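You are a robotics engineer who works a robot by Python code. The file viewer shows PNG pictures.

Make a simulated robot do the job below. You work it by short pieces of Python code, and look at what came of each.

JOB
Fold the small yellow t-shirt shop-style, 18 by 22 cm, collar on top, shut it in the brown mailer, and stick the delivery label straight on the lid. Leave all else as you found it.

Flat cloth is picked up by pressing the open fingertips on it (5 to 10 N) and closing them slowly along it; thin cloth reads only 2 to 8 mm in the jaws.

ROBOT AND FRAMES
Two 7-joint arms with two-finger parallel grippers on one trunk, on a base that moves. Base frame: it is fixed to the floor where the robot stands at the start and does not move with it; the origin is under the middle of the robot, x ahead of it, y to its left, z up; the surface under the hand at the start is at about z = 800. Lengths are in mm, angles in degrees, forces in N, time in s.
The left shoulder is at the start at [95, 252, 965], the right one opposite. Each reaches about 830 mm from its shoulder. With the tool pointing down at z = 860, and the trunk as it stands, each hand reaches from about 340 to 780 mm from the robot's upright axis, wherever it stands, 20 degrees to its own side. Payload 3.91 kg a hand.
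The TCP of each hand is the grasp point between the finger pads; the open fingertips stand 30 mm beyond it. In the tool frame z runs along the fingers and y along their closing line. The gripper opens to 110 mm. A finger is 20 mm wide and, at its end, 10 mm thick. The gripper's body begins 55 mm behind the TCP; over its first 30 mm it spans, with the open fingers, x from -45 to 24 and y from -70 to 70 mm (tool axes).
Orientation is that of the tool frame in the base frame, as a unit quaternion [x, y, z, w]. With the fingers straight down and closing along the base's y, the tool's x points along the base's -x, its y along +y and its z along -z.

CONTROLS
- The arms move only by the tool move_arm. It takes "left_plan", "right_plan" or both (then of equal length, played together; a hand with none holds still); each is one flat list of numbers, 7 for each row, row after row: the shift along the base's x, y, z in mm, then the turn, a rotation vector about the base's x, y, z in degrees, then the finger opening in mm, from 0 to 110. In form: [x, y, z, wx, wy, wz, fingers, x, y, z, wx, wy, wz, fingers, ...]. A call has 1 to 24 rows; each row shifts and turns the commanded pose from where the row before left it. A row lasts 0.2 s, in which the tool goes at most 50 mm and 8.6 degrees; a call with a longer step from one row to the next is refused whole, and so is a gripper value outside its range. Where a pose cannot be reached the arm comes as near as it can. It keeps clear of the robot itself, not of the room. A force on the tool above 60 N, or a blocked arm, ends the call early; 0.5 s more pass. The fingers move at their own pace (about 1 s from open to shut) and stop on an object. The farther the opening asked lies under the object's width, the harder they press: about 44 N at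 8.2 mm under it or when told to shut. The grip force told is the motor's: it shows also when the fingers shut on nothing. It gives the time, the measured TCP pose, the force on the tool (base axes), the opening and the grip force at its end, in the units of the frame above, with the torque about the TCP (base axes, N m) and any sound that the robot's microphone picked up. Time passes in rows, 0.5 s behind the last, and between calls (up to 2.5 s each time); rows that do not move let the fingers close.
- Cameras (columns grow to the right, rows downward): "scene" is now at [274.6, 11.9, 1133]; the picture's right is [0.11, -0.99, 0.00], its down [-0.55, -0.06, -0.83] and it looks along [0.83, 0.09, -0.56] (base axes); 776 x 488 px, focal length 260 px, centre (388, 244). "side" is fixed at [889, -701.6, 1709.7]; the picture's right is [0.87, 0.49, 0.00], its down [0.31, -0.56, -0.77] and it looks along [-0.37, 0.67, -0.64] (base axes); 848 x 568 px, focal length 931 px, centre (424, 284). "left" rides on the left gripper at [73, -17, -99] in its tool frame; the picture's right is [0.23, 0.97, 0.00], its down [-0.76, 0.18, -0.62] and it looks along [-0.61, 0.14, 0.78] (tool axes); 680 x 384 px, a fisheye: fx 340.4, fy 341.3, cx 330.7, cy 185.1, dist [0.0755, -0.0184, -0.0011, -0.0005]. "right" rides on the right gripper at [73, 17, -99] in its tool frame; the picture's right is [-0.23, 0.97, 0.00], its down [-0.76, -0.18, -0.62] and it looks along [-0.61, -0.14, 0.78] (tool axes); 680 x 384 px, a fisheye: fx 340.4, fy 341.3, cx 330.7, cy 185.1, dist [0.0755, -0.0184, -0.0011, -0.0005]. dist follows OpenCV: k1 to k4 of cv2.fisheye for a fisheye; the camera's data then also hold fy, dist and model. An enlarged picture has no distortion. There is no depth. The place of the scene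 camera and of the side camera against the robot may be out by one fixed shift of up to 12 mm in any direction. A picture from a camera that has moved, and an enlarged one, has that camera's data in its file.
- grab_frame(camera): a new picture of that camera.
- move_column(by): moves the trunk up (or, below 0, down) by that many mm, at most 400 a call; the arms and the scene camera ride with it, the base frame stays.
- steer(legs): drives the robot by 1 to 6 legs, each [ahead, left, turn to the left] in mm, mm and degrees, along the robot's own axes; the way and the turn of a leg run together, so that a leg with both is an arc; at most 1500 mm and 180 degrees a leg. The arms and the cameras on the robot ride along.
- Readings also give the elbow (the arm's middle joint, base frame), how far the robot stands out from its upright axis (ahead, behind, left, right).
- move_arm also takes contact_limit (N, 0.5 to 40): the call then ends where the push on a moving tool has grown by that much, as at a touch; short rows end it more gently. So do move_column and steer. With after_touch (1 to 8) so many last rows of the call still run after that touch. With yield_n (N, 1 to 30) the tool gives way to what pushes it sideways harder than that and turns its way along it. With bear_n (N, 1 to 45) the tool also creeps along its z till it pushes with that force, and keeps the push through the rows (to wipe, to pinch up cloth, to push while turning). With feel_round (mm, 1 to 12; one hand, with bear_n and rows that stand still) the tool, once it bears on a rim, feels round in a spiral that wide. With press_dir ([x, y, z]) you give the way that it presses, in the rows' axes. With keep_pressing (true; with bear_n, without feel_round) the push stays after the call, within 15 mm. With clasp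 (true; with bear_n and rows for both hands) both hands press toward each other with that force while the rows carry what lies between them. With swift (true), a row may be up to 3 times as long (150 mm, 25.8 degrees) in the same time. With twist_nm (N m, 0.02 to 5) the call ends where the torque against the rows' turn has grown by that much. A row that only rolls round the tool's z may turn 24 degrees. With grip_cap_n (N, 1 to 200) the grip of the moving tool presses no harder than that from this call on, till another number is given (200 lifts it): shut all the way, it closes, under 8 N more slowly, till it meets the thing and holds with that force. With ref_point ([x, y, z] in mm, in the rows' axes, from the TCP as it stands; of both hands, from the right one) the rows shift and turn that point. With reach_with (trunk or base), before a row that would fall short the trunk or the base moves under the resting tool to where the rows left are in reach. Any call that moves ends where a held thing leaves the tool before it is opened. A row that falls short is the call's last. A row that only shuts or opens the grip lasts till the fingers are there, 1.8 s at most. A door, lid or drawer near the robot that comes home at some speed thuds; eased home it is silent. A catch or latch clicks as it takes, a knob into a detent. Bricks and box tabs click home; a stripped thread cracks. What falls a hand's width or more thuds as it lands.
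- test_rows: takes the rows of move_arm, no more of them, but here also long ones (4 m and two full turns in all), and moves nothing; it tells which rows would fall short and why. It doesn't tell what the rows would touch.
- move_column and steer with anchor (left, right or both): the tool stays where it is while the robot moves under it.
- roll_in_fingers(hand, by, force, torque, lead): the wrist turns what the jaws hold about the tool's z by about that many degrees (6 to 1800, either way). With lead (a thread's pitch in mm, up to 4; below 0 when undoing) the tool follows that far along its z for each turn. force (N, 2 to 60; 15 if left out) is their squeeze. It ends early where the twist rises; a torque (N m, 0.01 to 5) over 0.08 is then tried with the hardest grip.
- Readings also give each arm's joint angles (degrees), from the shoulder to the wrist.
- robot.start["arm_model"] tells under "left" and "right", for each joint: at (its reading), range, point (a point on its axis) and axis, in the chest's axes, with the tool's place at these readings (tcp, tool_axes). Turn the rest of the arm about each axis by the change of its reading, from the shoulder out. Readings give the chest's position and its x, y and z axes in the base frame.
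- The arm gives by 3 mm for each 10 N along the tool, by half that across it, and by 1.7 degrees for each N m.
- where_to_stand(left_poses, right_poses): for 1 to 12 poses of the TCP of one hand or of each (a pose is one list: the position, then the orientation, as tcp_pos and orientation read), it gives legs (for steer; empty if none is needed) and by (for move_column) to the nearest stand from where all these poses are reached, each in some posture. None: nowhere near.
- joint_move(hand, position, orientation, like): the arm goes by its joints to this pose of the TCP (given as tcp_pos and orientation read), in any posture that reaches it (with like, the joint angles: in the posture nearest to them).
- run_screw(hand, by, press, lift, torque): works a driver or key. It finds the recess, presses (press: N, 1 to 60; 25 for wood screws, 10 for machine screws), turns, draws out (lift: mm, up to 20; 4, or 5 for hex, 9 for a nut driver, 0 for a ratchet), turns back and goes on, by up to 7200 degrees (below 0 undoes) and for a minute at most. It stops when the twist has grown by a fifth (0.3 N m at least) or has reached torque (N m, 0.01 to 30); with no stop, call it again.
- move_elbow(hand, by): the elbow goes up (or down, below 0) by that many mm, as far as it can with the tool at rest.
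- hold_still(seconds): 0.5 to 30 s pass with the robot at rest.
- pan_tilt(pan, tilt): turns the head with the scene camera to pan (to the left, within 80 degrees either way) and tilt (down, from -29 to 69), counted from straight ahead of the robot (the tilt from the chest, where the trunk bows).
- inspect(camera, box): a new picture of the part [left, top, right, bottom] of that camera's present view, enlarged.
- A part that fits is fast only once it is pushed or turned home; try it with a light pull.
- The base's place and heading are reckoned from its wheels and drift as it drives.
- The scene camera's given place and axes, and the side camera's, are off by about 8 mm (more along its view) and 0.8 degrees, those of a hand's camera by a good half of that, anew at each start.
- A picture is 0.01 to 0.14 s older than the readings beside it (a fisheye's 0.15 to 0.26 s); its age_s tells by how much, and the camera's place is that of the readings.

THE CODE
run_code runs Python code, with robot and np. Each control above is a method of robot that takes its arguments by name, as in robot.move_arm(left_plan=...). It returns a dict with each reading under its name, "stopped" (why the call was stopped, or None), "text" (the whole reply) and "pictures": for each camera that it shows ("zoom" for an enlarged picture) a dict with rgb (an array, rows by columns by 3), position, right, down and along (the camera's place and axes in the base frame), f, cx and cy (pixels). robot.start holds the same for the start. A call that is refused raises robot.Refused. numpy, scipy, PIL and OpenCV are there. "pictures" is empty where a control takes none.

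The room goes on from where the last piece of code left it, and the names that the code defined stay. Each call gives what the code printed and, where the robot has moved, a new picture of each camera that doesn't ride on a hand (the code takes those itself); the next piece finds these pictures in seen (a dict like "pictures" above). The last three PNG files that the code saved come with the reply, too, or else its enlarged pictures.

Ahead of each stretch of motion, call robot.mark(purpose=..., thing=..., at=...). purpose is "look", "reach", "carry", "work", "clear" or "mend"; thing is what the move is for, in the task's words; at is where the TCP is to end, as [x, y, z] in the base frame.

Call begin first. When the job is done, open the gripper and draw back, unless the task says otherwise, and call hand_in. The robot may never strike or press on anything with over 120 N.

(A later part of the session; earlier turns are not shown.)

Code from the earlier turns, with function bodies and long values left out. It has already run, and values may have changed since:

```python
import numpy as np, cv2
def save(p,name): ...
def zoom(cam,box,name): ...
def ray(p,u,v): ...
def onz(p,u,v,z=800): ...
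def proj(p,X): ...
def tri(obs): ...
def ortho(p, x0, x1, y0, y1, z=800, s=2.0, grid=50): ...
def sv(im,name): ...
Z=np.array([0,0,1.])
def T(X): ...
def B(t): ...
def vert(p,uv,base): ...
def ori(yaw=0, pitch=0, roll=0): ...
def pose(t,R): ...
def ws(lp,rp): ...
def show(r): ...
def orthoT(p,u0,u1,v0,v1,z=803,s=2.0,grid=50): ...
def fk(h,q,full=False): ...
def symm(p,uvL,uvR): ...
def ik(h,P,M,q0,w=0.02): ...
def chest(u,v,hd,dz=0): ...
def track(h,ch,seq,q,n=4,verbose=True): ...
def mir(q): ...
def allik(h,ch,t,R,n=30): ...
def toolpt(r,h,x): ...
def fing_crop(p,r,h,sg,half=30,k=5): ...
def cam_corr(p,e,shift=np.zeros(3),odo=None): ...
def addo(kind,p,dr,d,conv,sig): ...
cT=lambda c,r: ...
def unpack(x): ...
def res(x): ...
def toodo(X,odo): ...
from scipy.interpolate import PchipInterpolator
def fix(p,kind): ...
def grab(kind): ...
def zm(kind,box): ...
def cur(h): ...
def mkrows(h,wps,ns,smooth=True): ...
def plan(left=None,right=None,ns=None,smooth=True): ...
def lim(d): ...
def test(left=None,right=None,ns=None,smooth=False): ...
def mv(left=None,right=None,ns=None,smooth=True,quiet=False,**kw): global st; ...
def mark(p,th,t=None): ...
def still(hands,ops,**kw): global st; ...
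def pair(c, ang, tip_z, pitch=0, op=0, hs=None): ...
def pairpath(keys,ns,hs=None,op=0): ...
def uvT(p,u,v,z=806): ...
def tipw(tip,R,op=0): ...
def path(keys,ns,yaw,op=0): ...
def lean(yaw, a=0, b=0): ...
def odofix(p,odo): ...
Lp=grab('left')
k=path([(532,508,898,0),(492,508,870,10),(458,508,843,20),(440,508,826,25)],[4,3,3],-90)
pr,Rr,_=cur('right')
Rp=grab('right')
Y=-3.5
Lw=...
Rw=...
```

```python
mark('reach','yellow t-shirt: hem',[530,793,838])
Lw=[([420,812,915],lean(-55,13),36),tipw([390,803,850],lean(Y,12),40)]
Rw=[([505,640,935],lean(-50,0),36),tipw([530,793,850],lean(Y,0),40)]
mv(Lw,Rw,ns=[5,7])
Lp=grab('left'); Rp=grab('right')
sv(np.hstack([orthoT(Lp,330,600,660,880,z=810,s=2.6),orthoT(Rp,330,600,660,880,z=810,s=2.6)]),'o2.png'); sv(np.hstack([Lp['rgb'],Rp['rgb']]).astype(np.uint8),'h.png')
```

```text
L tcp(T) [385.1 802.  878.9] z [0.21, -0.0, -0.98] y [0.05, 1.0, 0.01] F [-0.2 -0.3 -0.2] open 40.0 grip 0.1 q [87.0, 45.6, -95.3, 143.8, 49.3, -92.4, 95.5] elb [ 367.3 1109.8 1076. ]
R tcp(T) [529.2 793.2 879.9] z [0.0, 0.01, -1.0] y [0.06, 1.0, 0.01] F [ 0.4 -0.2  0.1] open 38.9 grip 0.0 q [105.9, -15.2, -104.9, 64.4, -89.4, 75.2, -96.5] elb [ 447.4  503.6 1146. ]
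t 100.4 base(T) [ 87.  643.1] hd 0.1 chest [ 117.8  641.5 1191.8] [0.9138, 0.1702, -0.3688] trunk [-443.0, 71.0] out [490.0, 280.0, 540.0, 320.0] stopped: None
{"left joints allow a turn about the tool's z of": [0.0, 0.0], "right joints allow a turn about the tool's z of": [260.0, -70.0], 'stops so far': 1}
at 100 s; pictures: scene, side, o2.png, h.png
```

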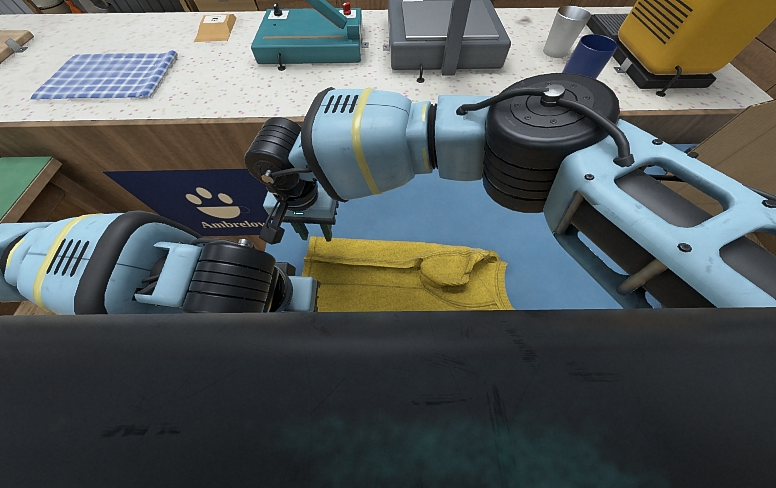

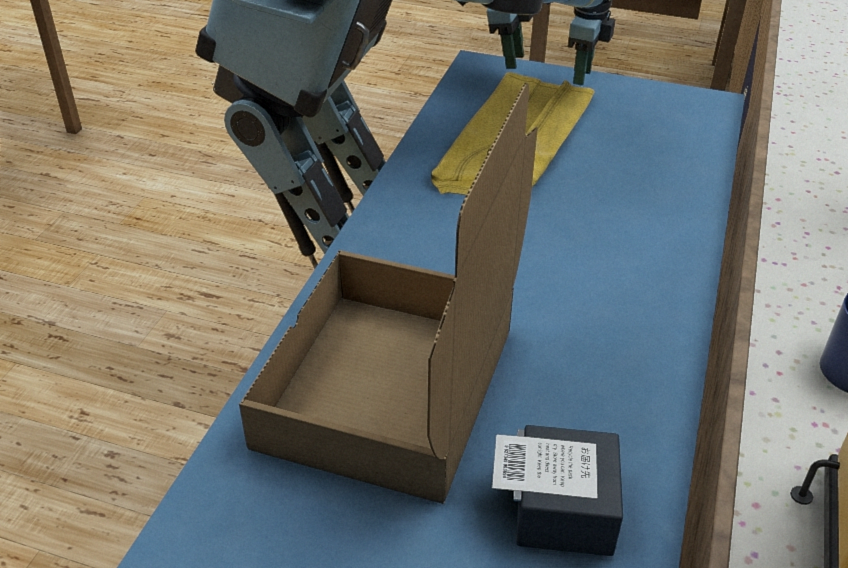

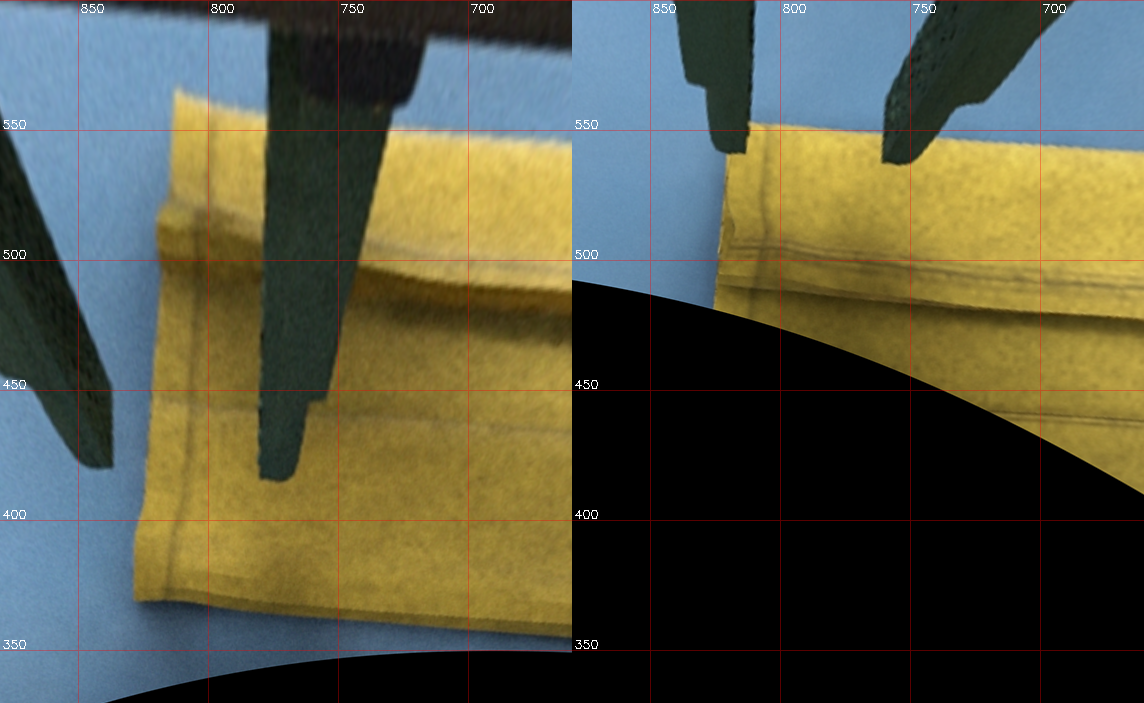

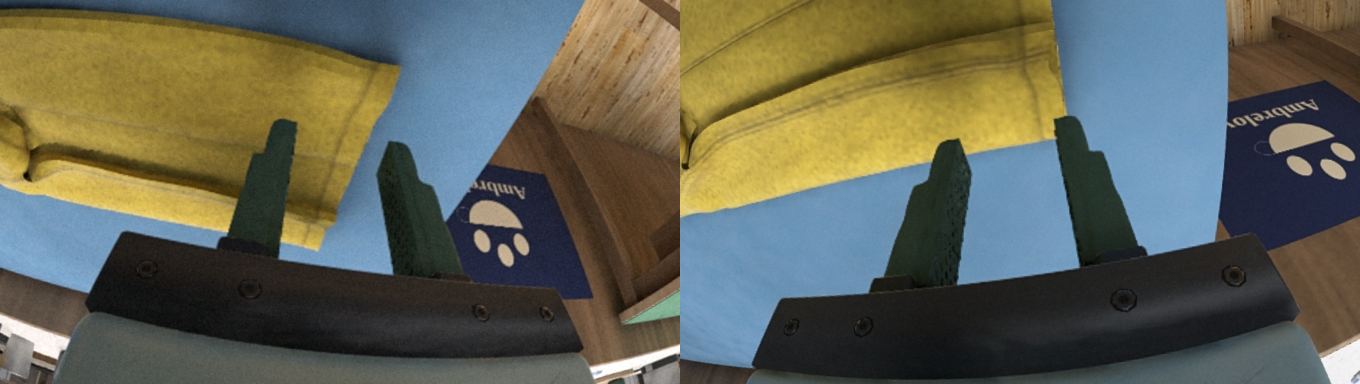

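```python
Lw=[tipw([391,797,825],lean(Y,8),40),tipw([391,797,811],lean(Y,7),40)]
Rw=[tipw([526,790,825],lean(Y,0),40),tipw([526,790,812],lean(Y,0),40)]
t=test(Lw,Rw)
mv(Lw,Rw,ns=[2,2],quiet=True)
still(['left','right'],[40]*4+[36,32,28,24,20,16,12,8,4,0,0,0],bear_n=8)
Lp=grab('left'); Rp=grab('right'); sv(np.hstack([Lp['rgb'],Rp['rgb']]).astype(np.uint8),'h.png')
save(zm('side',[410,40,630,210]),'z.png'); sv(orthoT(zm('scene',[280,170,540,320]),370,620,360,860,z=810,s=2),'o1.png')
```

```text
every row is in reach
L tcp(T) [386.2 797.  837. ] z [0.13, -0.0, -0.99] y [0.07, 1.0, 0.01] F [ 0.  -0.8  7.5] open 6.8 grip 19.8 q [84.0, 44.4, -97.8, 136.9, 49.3, -87.1, 91.6] elb [ 365.4 1104.5 1059.9]
R tcp(T) [526.8 790.  839. ] z [-0.0, -0.0, -1.0] y [0.06, 1.0, -0.0] F [-0.8 -1.1  8.2] open 7.3 grip 19.0 q [101.8, -16.3, -107.5, 61.0, -91.4, 72.9, -97.8] elb [ 441.3  509.9 1120.8]
t 110.1 base(T) [ 87.  643.1] hd 0.1 chest [ 117.5  640.8 1191.1] [0.9135, 0.1703, -0.3694] trunk [-443.0, 71.0] out [480.0, 280.0, 530.0, 320.0] stopped: None
{'left_mean force': [-0.04, -0.47, 7.44], 'right_mean force': [-0.4, -0.76, 7.86], "left joints allow a turn about the tool's z of": [290.0, -110.0], "right joints allow a turn about the tool's z of": [270.0, -70.0], 'stops so far': 1}
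at 110 s; pictures: scene, side, h.png, z.png, o1.png
```

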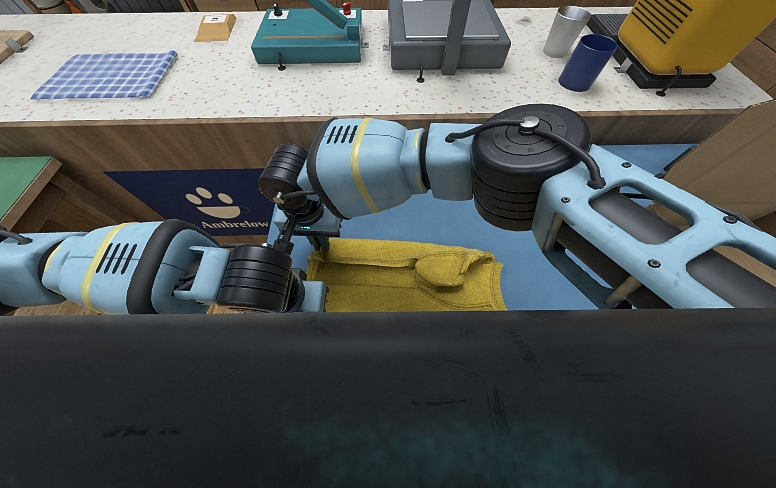

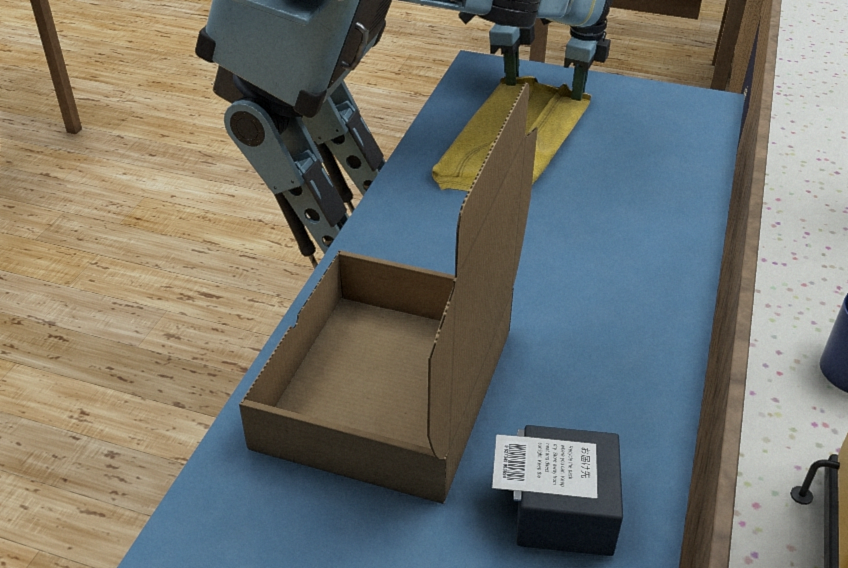

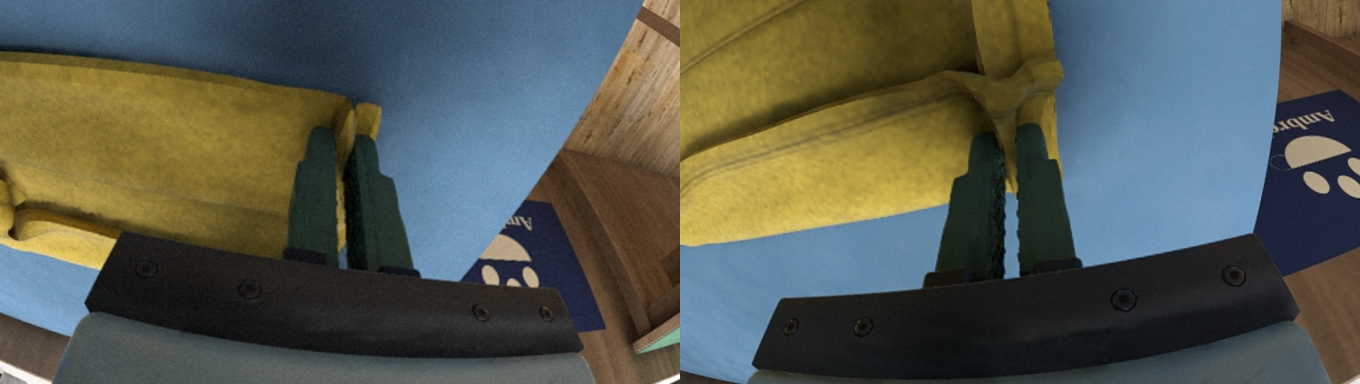

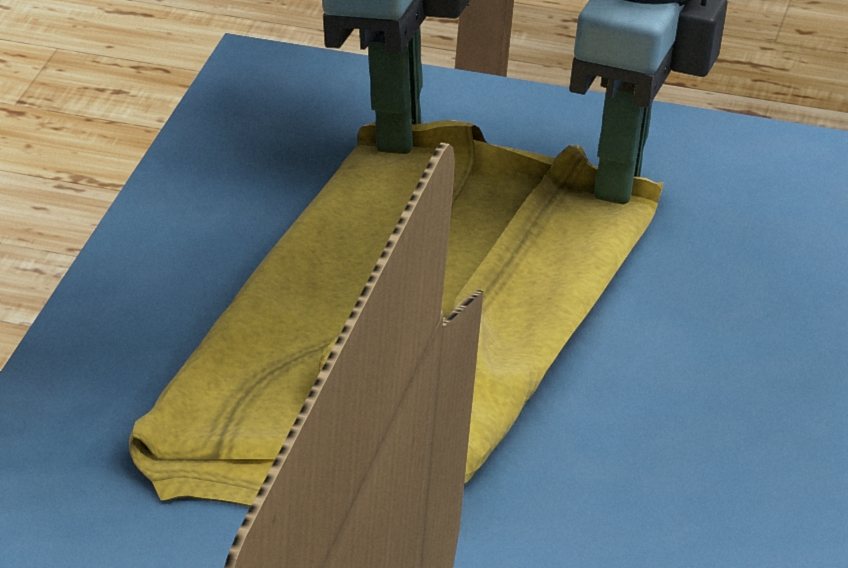

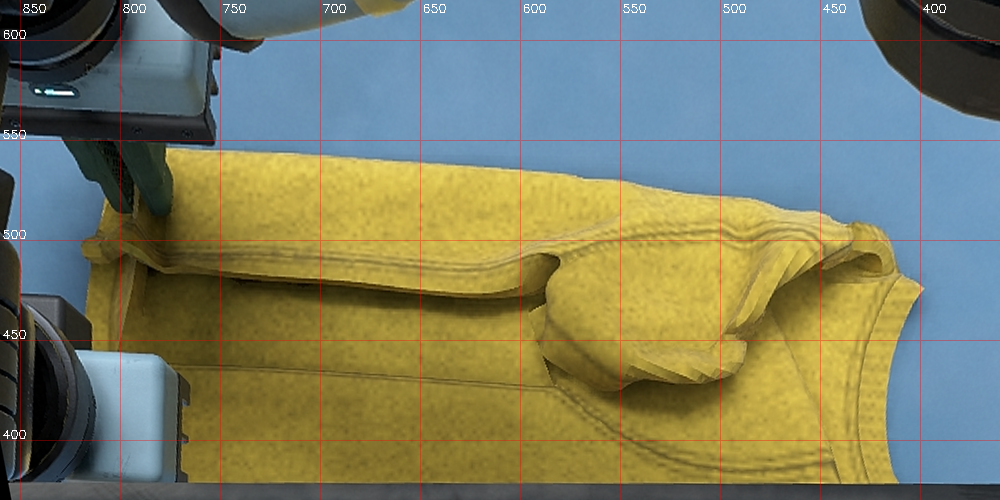

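```python
D=np.array([-np.sin(np.radians(3.5)),-np.cos(np.radians(3.5)),0])
def tipof(h): p,R,_=cur(h); return p+30*T(R.apply([0,0,1]))
tl0,tr0=tipof('left'),tipof('right'); print(tl0,tr0)
def hem(keys,ns,op=0):
    k=np.r_[0,np.cumsum(ns)]; K=PchipInterpolator(k,np.array(keys,float))(np.arange(1,k[-1]+1))
    return [tipw(tl0+D*a[0]+Z*a[1],lean(Y,7,a[2]),op) for a in K],[tipw(tr0+D*a[0]+Z*a[1],lean(Y,0,a[2]),op) for a in K],[1]*len(K)
mark('work','yellow t-shirt: fold hem up to the collar',[505,436,860])
l,r_,ns=hem([(0,0,0),(12,22,0),(85,93,5),(174,168,14)],[3,5,6])
t=test(l,r_)
if 'every row' in t['text']:
    mv(l,r_,ns,smooth=False)
    st=robot.steer(legs=[[0,-200,0]],anchor='both'); show(st)
    save(zm('side',[400,0,680,220]),'z.png'); sv(orthoT(zm('scene',[180,150,500,320]),370,620,360,860,z=810,s=2),'o1.png')
    Lp=grab('left'); Rp=grab('right'); sv(np.hstack([Lp['rgb'],Rp['rgb']]).astype(np.uint8),'h.png')
```

```text
[390.  796.9 807.2] [526.8 789.9 809. ]
every row is in reach
L tcp(T) [ 376.   616.9 1000.9] z [0.11, 0.24, -0.96] y [0.06, 0.97, 0.25] F [-0.3 -0.  -0.3] open 6.5 grip 19.0 q [117.1, -0.9, -93.6, 116.5, 93.7, -99.6, 113.1] elb [ 468.3  857.  1213. ]
R tcp(T) [ 515.4  608.2 1003. ] z [-0.0, 0.24, -0.97] y [0.07, 0.97, 0.24] F [-0.2  0.1 -0.5] open 7.0 grip 17.2 q [116.9, 27.3, -95.3, 109.8, -84.4, 71.8, -94.7] elb [ 444.6  262.9 1208.8]
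t 113.4 base(T) [ 86.9 643.1] hd 0.1 chest [ 118.4  641.5 1191.1] [0.9132, 0.1702, -0.3703] trunk [-443.0, 71.0] out [480.0, 280.0, 310.0, 440.0] stopped: None
{"left joints allow a turn about the tool's z of": [280.0, -60.0], "right joints allow a turn about the tool's z of": [270.0, -70.0], 'stops so far': 1}
L tcp(T) [ 376.3  622.4 1000.5] z [0.11, 0.24, -0.96] y [0.05, 0.97, 0.25] F [ 0.  -0.5 -0.2] open 6.5 grip 18.9 q [118.2, 30.2, -95.8, 141.8, 90.4, -99.6, 107.1] elb [ 436.8  873.1 1215. ]
R tcp(T) [ 515.2  614.7 1003.2] z [-0.01, 0.24, -0.97] y [0.06, 0.97, 0.24] F [ 0.   0.  -0.3] open 7.0 grip 17.0 q [115.8, -1.4, -94.0, 85.3, -84.2, 72.3, -90.2] elb [ 468.4  264.6 1205. ]
t 117.3 base(T) [ 83.4 475.6] hd 0.2 chest [ 117.8  477.7 1190.7] [0.9122, 0.1743, -0.3708] trunk [-442.0, 72.0] out [480.0, 280.0, 460.0, 310.0] stopped: None
{'stops so far': 1, 'cut short': 'leg 1'}
at 118 s; pictures: scene, side, z.png, o1.png, h.png
```

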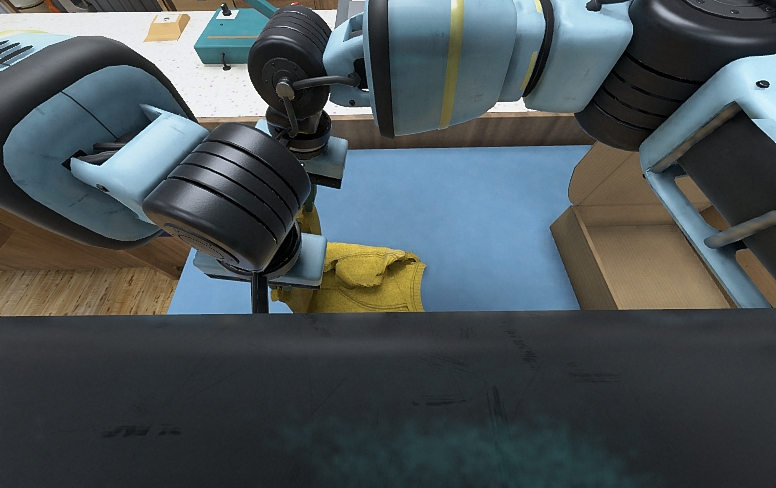

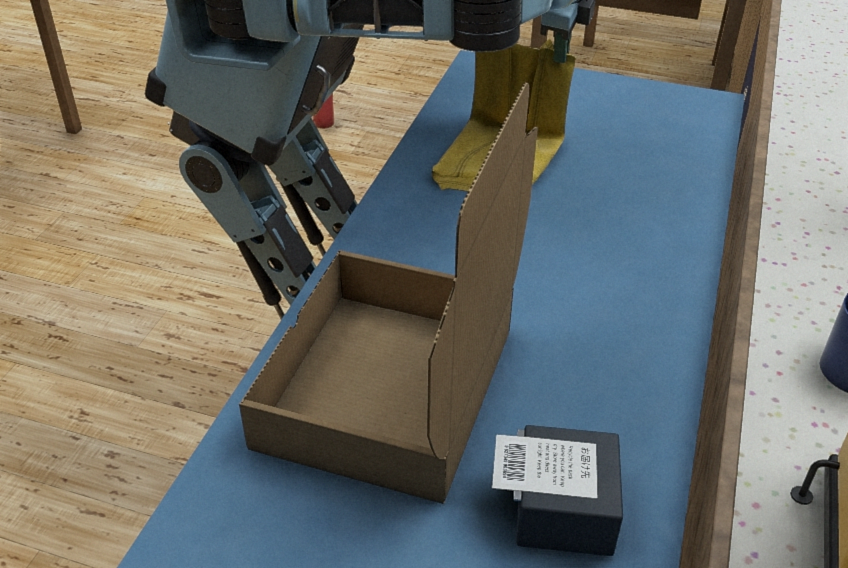

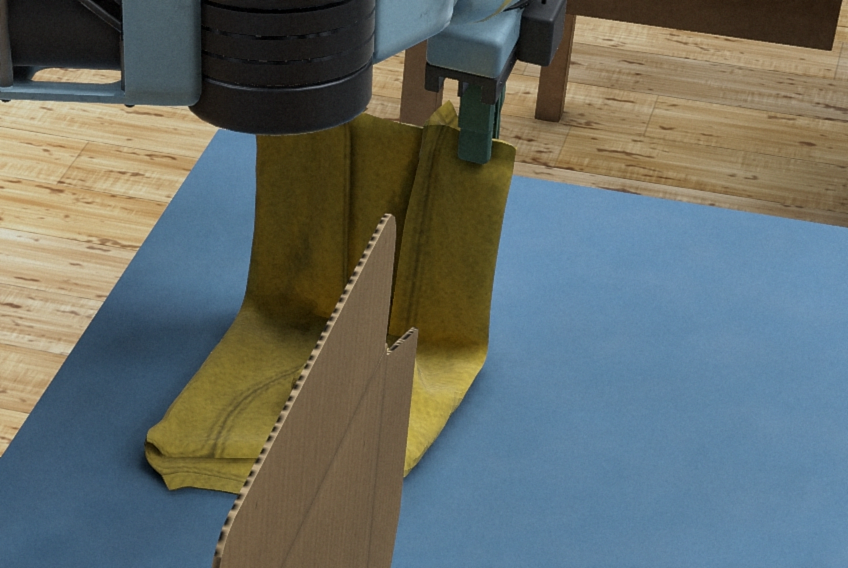

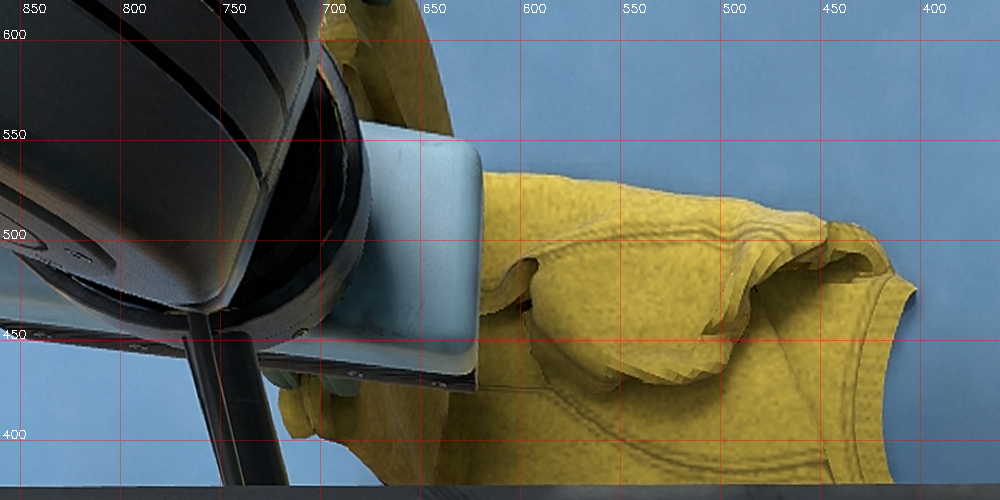

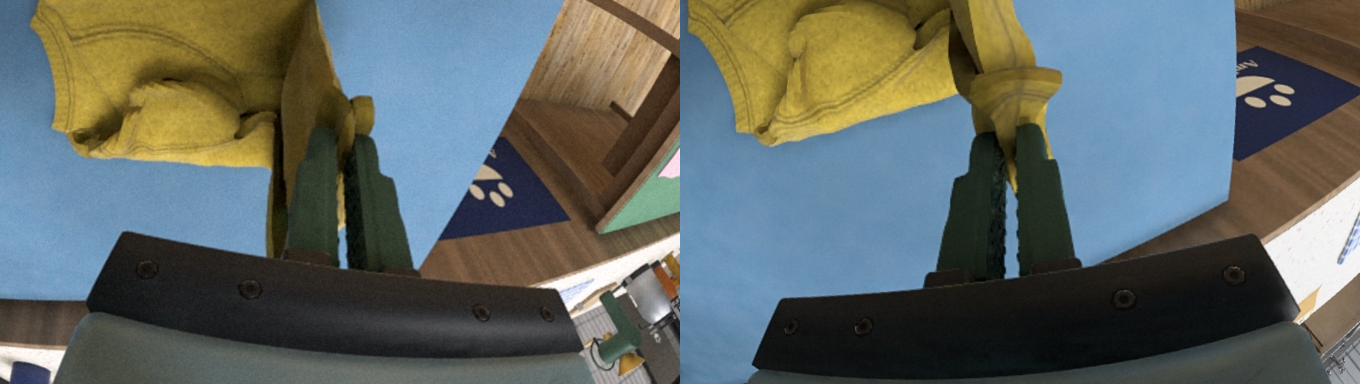

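```python
for be in (35,28,20):
    l,r_,ns=hem([(169,167,14),(230,126,21),(295,66,be-5),(334,30,be)],[4,5,4])
    t=test(l,r_)
    if 'every row' in t['text']:
        mv(l,r_,ns,smooth=False)
        save(zm('side',[400,60,620,220]),'z.png'); sv(orthoT(zm('scene',[240,190,460,320]),370,620,360,700,z=815,s=2.5),'o1.png')
        Lp=grab('left'); Rp=grab('right'); sv(np.hstack([Lp['rgb'],Rp['rgb']]).astype(np.uint8),'h.png')
        break
print(be)
```

```text
every row is in reach
L tcp(T) [365.4 447.1 861.8] z [0.12, 0.56, -0.82] y [0.06, 0.82, 0.57] F [-0.3  0.2 -0.4] open 6.1 grip 17.3 q [106.1, -17.7, -115.7, 96.2, 90.0, -101.1, 110.1] elb [ 441.8  604.6 1142.1]
R tcp(T) [506.  439.7 863. ] z [-0.0, 0.57, -0.82] y [0.06, 0.82, 0.57] F [-0.1  0.4 -0.2] open 6.8 grip 15.8 q [95.3, 37.0, -99.6, 109.5, -97.4, 43.1, -106.7] elb [ 407.4   50.  1099.9]
t 120.8 base(T) [ 83.4 475.7] hd 0.2 chest [ 117.5  478.4 1192. ] [0.9131, 0.1743, -0.3685] trunk [-442.0, 72.0] out [470.0, 280.0, 320.0, 500.0] stopped: None
{"left joints allow a turn about the tool's z of": [280.0, -60.0], "right joints allow a turn about the tool's z of": [280.0, -60.0], 'stops so far': 1}
35
at 122 s; pictures: scene, side, z.png, o1.png, h.png
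```

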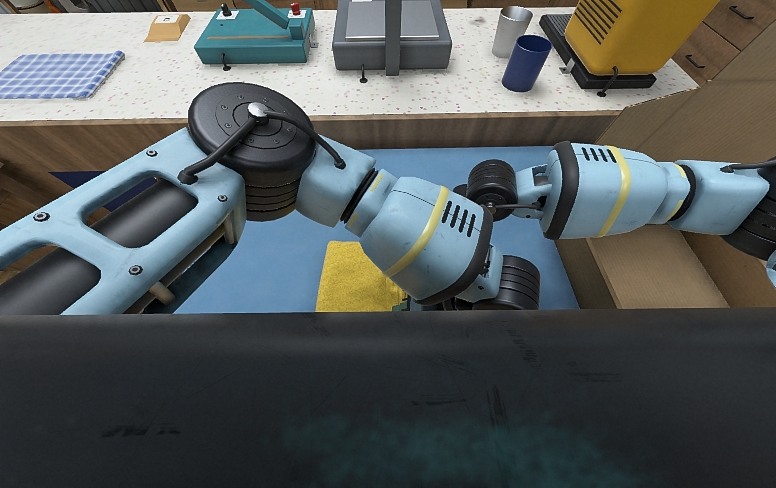

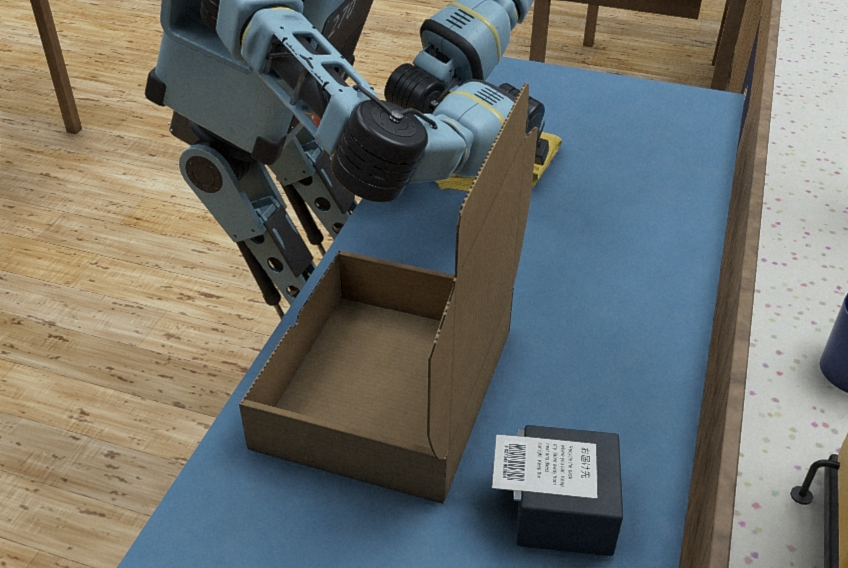

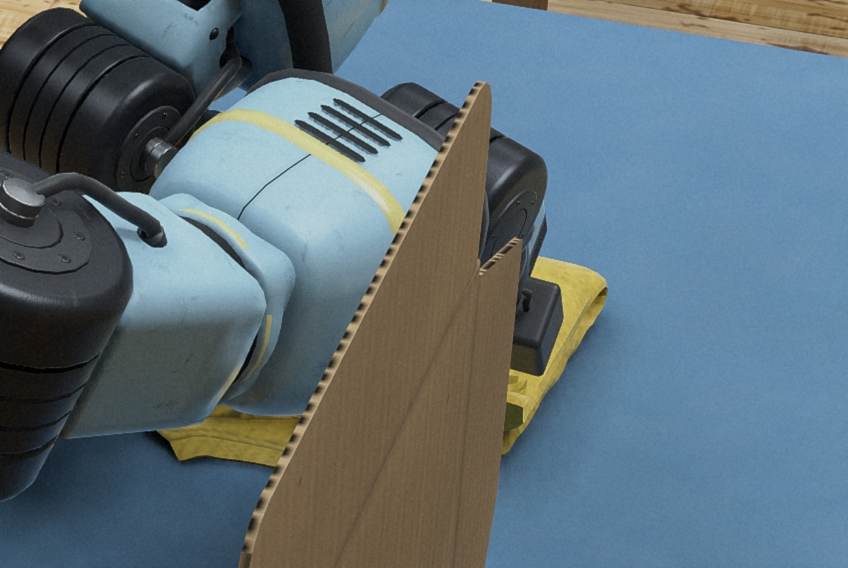

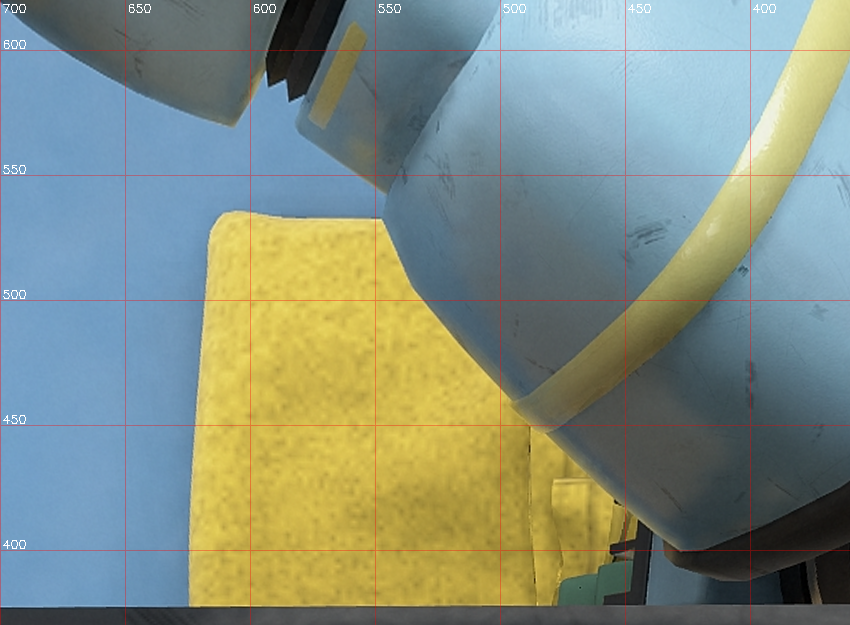

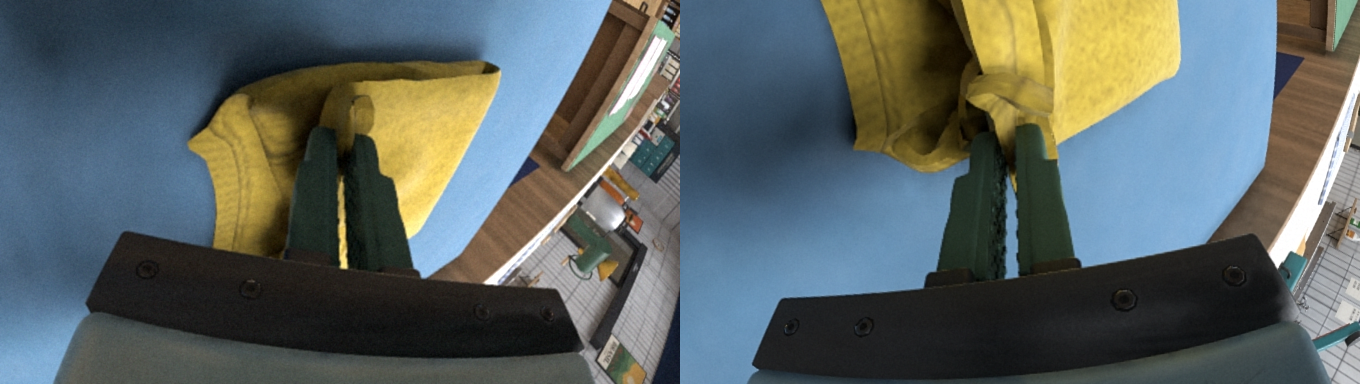

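```python
mark('clear','yellow t-shirt')
def both(trav,h,b,op): return tipw(tl0+D*trav+Z*h,lean(Y,7,b),op),tipw(tr0+D*trav+Z*h,lean(Y,0,b),op)
W=[both(336,25,35,0),both(337,25,35,18),both(339,29,35,34),both(358,56,31,38),both(335,100,18,42),both(250,112,4,46)]
t=test([w[0] for w in W],[w[1] for w in W])
if 'every row' in t['text']:
    mv([w[0] for w in W],[w[1] for w in W],ns=[1,2,2,3,3,4])
    save(zm('side',[400,60,620,220]),'z.png'); 
    Lp=grab('left'); Rp=grab('right'); sv(np.hstack([Lp['rgb'],Rp['rgb']]).astype(np.uint8),'h.png')
    sv(orthoT(Lp,320,580,370,670,z=822,s=2.6),'o2.png')
```

```text
every row is in reach
L tcp(T) [371.2 544.1 948.7] z [0.12, 0.07, -0.99] y [0.06, 0.99, 0.08] F [ 0.1 -0.1  0.3] open 45.8 grip 0.0 q [111.8, 19.6, -100.5, 136.1, 78.2, -89.7, 113.2] elb [ 459.3  814.8 1180.1]
R tcp(T) [512.2 538.2 951.5] z [-0.0, 0.07, -1.0] y [0.06, 1.0, 0.07] F [ 0.1  0.1 -0.2] open 44.7 grip 0.1 q [113.7, 5.9, -99.5, 93.9, -88.4, 76.3, -88.9] elb [ 470.5  222.4 1191. ]
t 126.3 base(T) [ 83.5 475.7] hd 0.2 chest [ 117.7  478.4 1191.7] [0.9129, 0.1742, -0.3692] trunk [-442.0, 72.0] out [480.0, 280.0, 410.0, 320.0] stopped: None
{"left joints allow a turn about the tool's z of": [280.0, -60.0], "right joints allow a turn about the tool's z of": [260.0, -80.0], 'stops so far': 1}
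at 126 s; pictures: scene, side, z.png, h.png, o2.png
```

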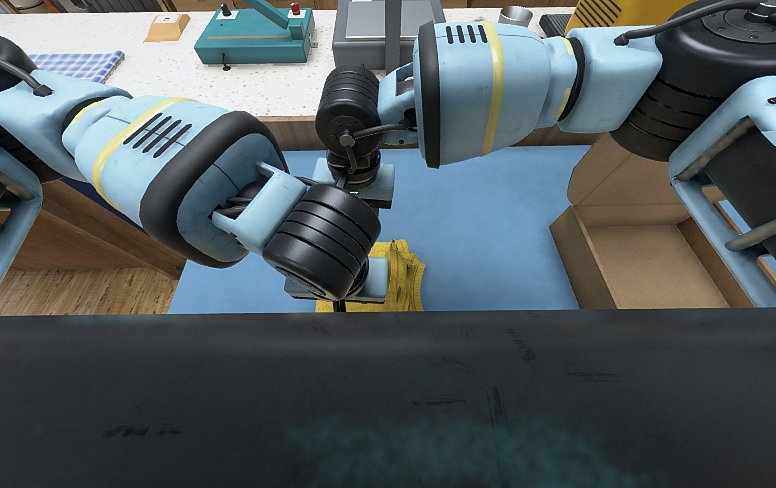

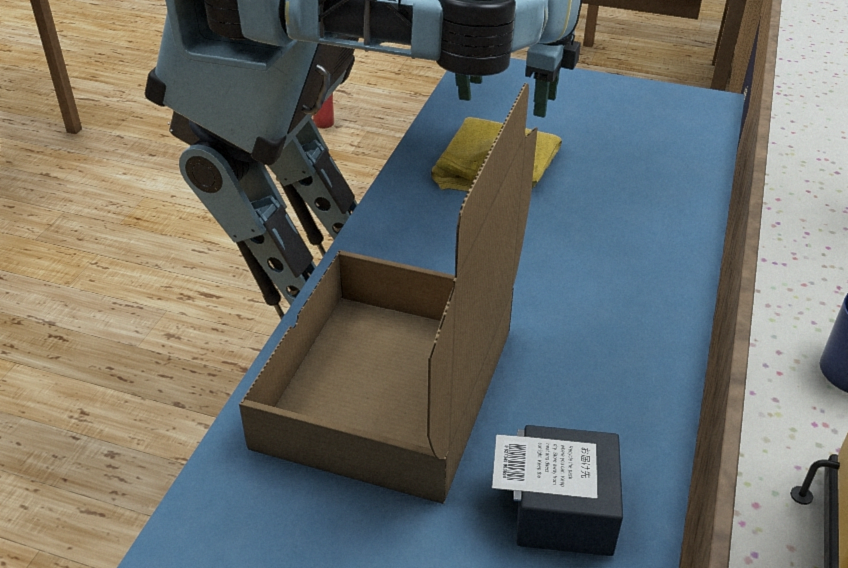

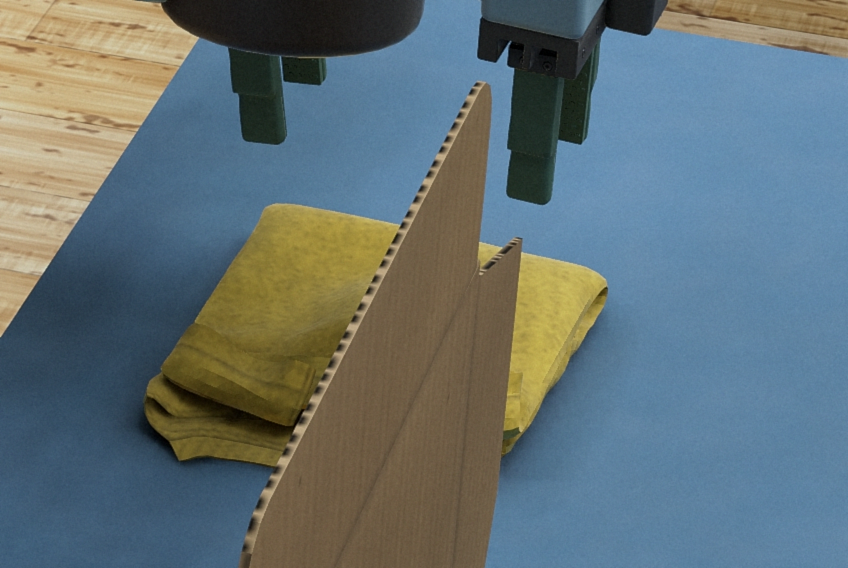

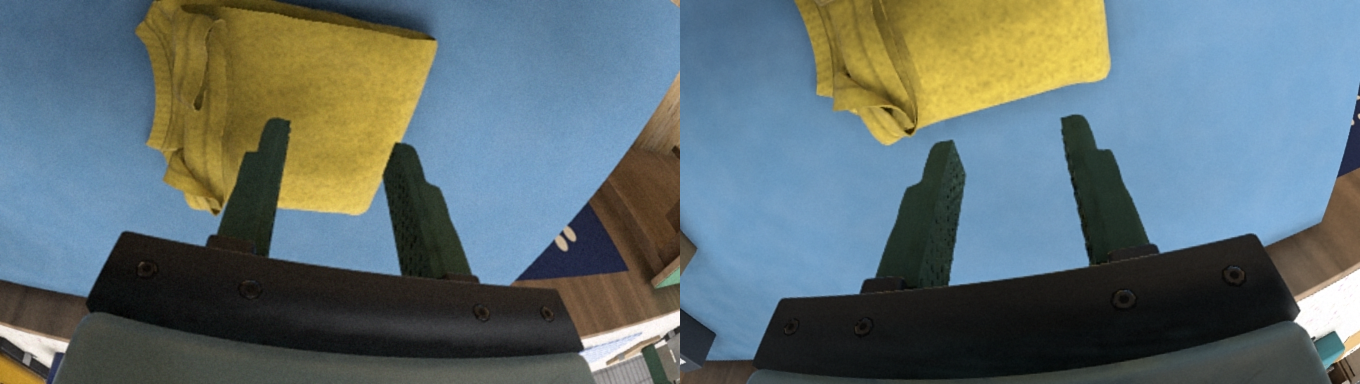

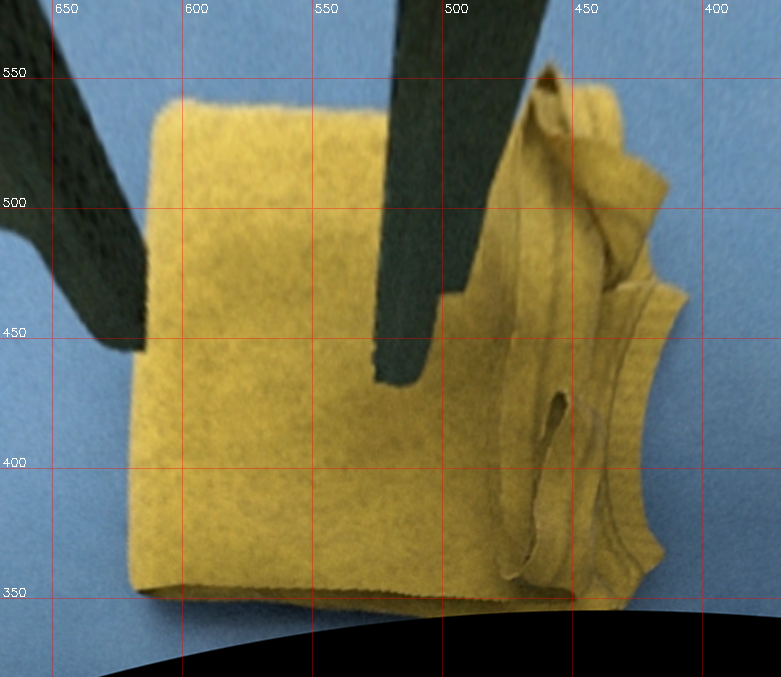

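```python
mark('reach','folded t-shirt',[513,609,838])
Y=-3
Lw=[tipw([375,600,880],lean(Y,7,-9),34),tipw([375,610,845],lean(Y,7,-12),30)]
Rw=[tipw([513,593,880],lean(Y,0,-9),34),tipw([513,603,845],lean(Y,0,-12),30)]
t=test(Lw+[tipw([375,610,806],lean(Y,7,-12),30)],Rw+[tipw([513,603,806],lean(Y,0,-12),30)])
if 'every row' in t['text']:
    mv(Lw,Rw,ns=[4,3])
    Lp=grab('left'); Rp=grab('right'); sv(np.hstack([Lp['rgb'],Rp['rgb']]).astype(np.uint8),'h.png')
    sv(np.hstack([orthoT(Lp,330,570,520,680,z=812,s=3),orthoT(Rp,330,570,520,680,z=812,s=3)]),'o2.png')
```

```text
left hand would fall short: row 1 (row 1: joint 4 at its end (1 is at the shoulder); short by 13.0 mm and 2.0 degrees; another posture of the arm reaches the last pose; with reach_with the robot looks for a place from which the rows are in reach)
at 126 s; pictures: scene, side
```

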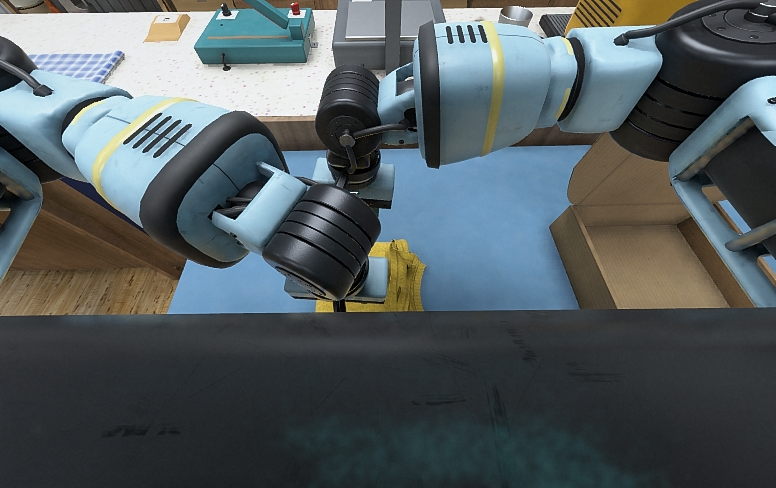

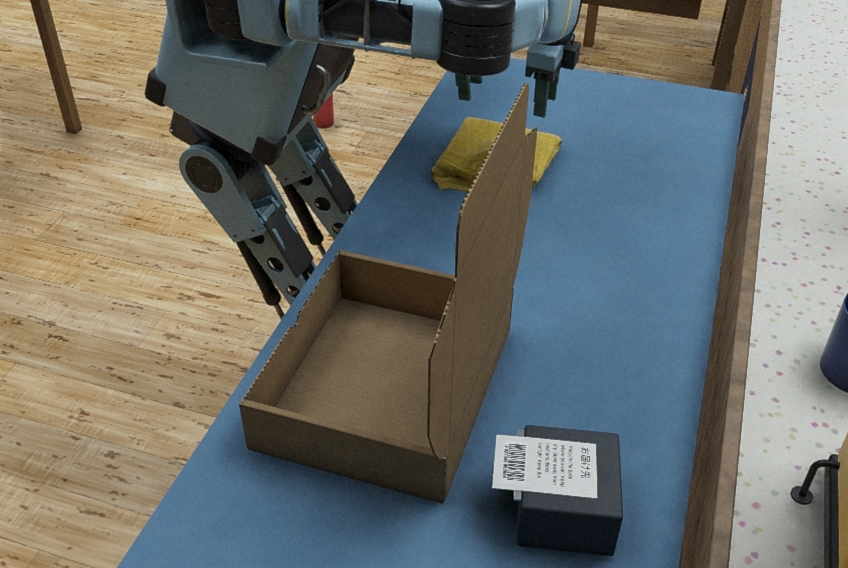

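```python
AL,AR=4.5,-2.5
Lw=[tipw([379,585,872],lean(Y,AL,-5),34),tipw([376,610,842],lean(Y,AL,-12),30)]
Rw=[tipw([515,578,872],lean(Y,AR,-5),34),tipw([513,603,842],lean(Y,AR,-12),30)]
t=test(Lw+[tipw([376,610,806],lean(Y,AL,-12),30)],Rw+[tipw([513,603,806],lean(Y,AR,-12),30)])
if 'every row' in t['text']:
    mv(Lw,Rw,ns=[3,3])
    Lp=grab('left'); Rp=grab('right'); sv(np.hstack([Lp['rgb'],Rp['rgb']]).astype(np.uint8),'h.png')
    sv(np.hstack([orthoT(Lp,330,570,520,680,z=812,s=3),orthoT(Rp,330,570,520,680,z=812,s=3)]),'o2.png')
```

```text
right hand would fall short: row 3 (row 3: the arm would meet the robot's body; short by 12.0 mm and 0.0 degrees; the last pose is in reach with the trunk moved by -50.0 mm; with reach_with the robot looks for a place from which the rows are in reach)
at 126 s; pictures: scene, side
```

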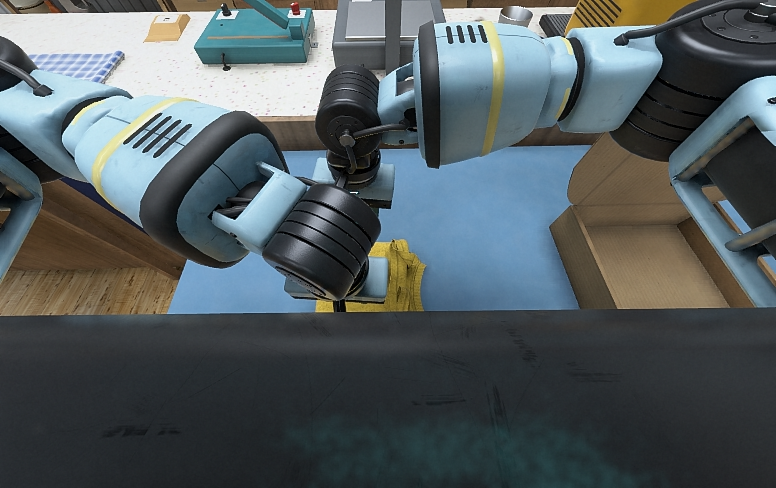

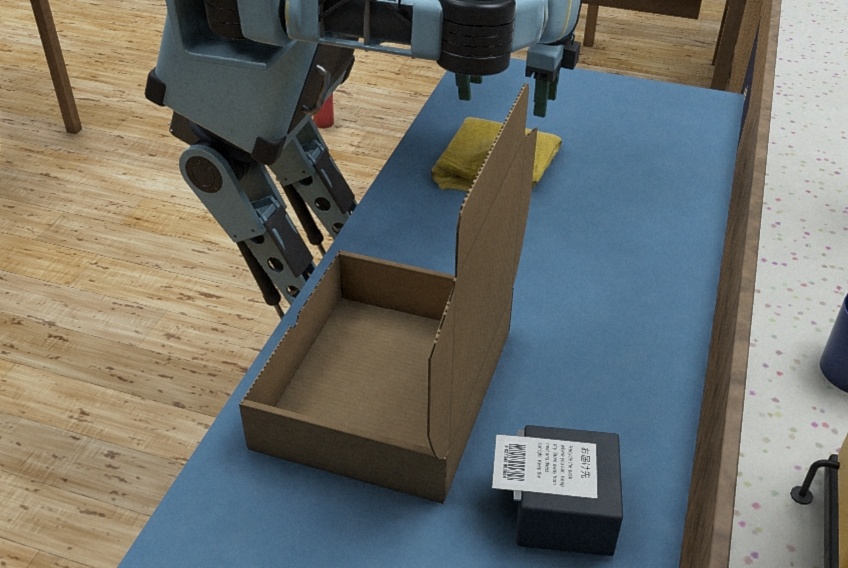

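```python
ok=None
for AL,AR,bl,br in [(6,0,-12,-12),(6,0,-12,-9),(7,1,-10,-9),(6,0,-9,-8)]:
    Lw=[tipw([381,580,868],lean(Y,AL,-3),34),tipw([377,610,838],lean(Y,AL,bl),30)]
    Rw=[tipw([517,573,868],lean(Y,AR,-3),34),tipw([513,603,838],lean(Y,AR,br),30)]
    print(AL,AR,bl,br); t=test(Lw+[tipw([377,610,805],lean(Y,AL,bl),30)],Rw+[tipw([513,603,807],lean(Y,AR,br),30)])
    if 'every row' in t['text']: ok=1; break
if ok:
    mv(Lw,Rw,ns=[3,3])
    Lp=grab('left'); Rp=grab('right'); sv(np.hstack([Lp['rgb'],Rp['rgb']]).astype(np.uint8),'h.png')
    sv(np.hstack([orthoT(Lp,330,570,520,680,z=812,s=3),orthoT(Rp,330,570,520,680,z=812,s=3)]),'o2.png')
```

```text
6 0 -12 -12
every row is in reach
L tcp(T) [373.8 616.  867.6] z [0.1, -0.2, -0.97] y [0.05, 0.98, -0.2] F [ 0.1 -0.5 -0.1] open 30.8 grip 0.1 q [100.9, 46.5, -111.4, 142.1, 53.5, -68.4, 99.6] elb [ 378.6  953.5 1126. ]
R tcp(T) [512.3 609.6 867.8] z [0.0, -0.21, -0.98] y [0.06, 0.98, -0.21] F [0.1 0.1 0. ] open 30.8 grip 0.0 q [101.6, -18.2, -102.6, 61.6, -96.2, 89.3, -95.0] elb [ 437.   357.9 1122.9]
t 128.5 base(T) [ 83.4 475.6] hd 0.2 chest [ 117.5  478.2 1191.3] [0.9126, 0.1741, -0.37] trunk [-442.0, 72.0] out [470.0, 280.0, 550.0, 320.0] stopped: None
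{"left joints allow a turn about the tool's z of": [300.0, -80.0], "right joints allow a turn about the tool's z of": [270.0, -40.0], 'stops so far': 1}
at 129 s; pictures: scene, side, h.png, o2.png
```

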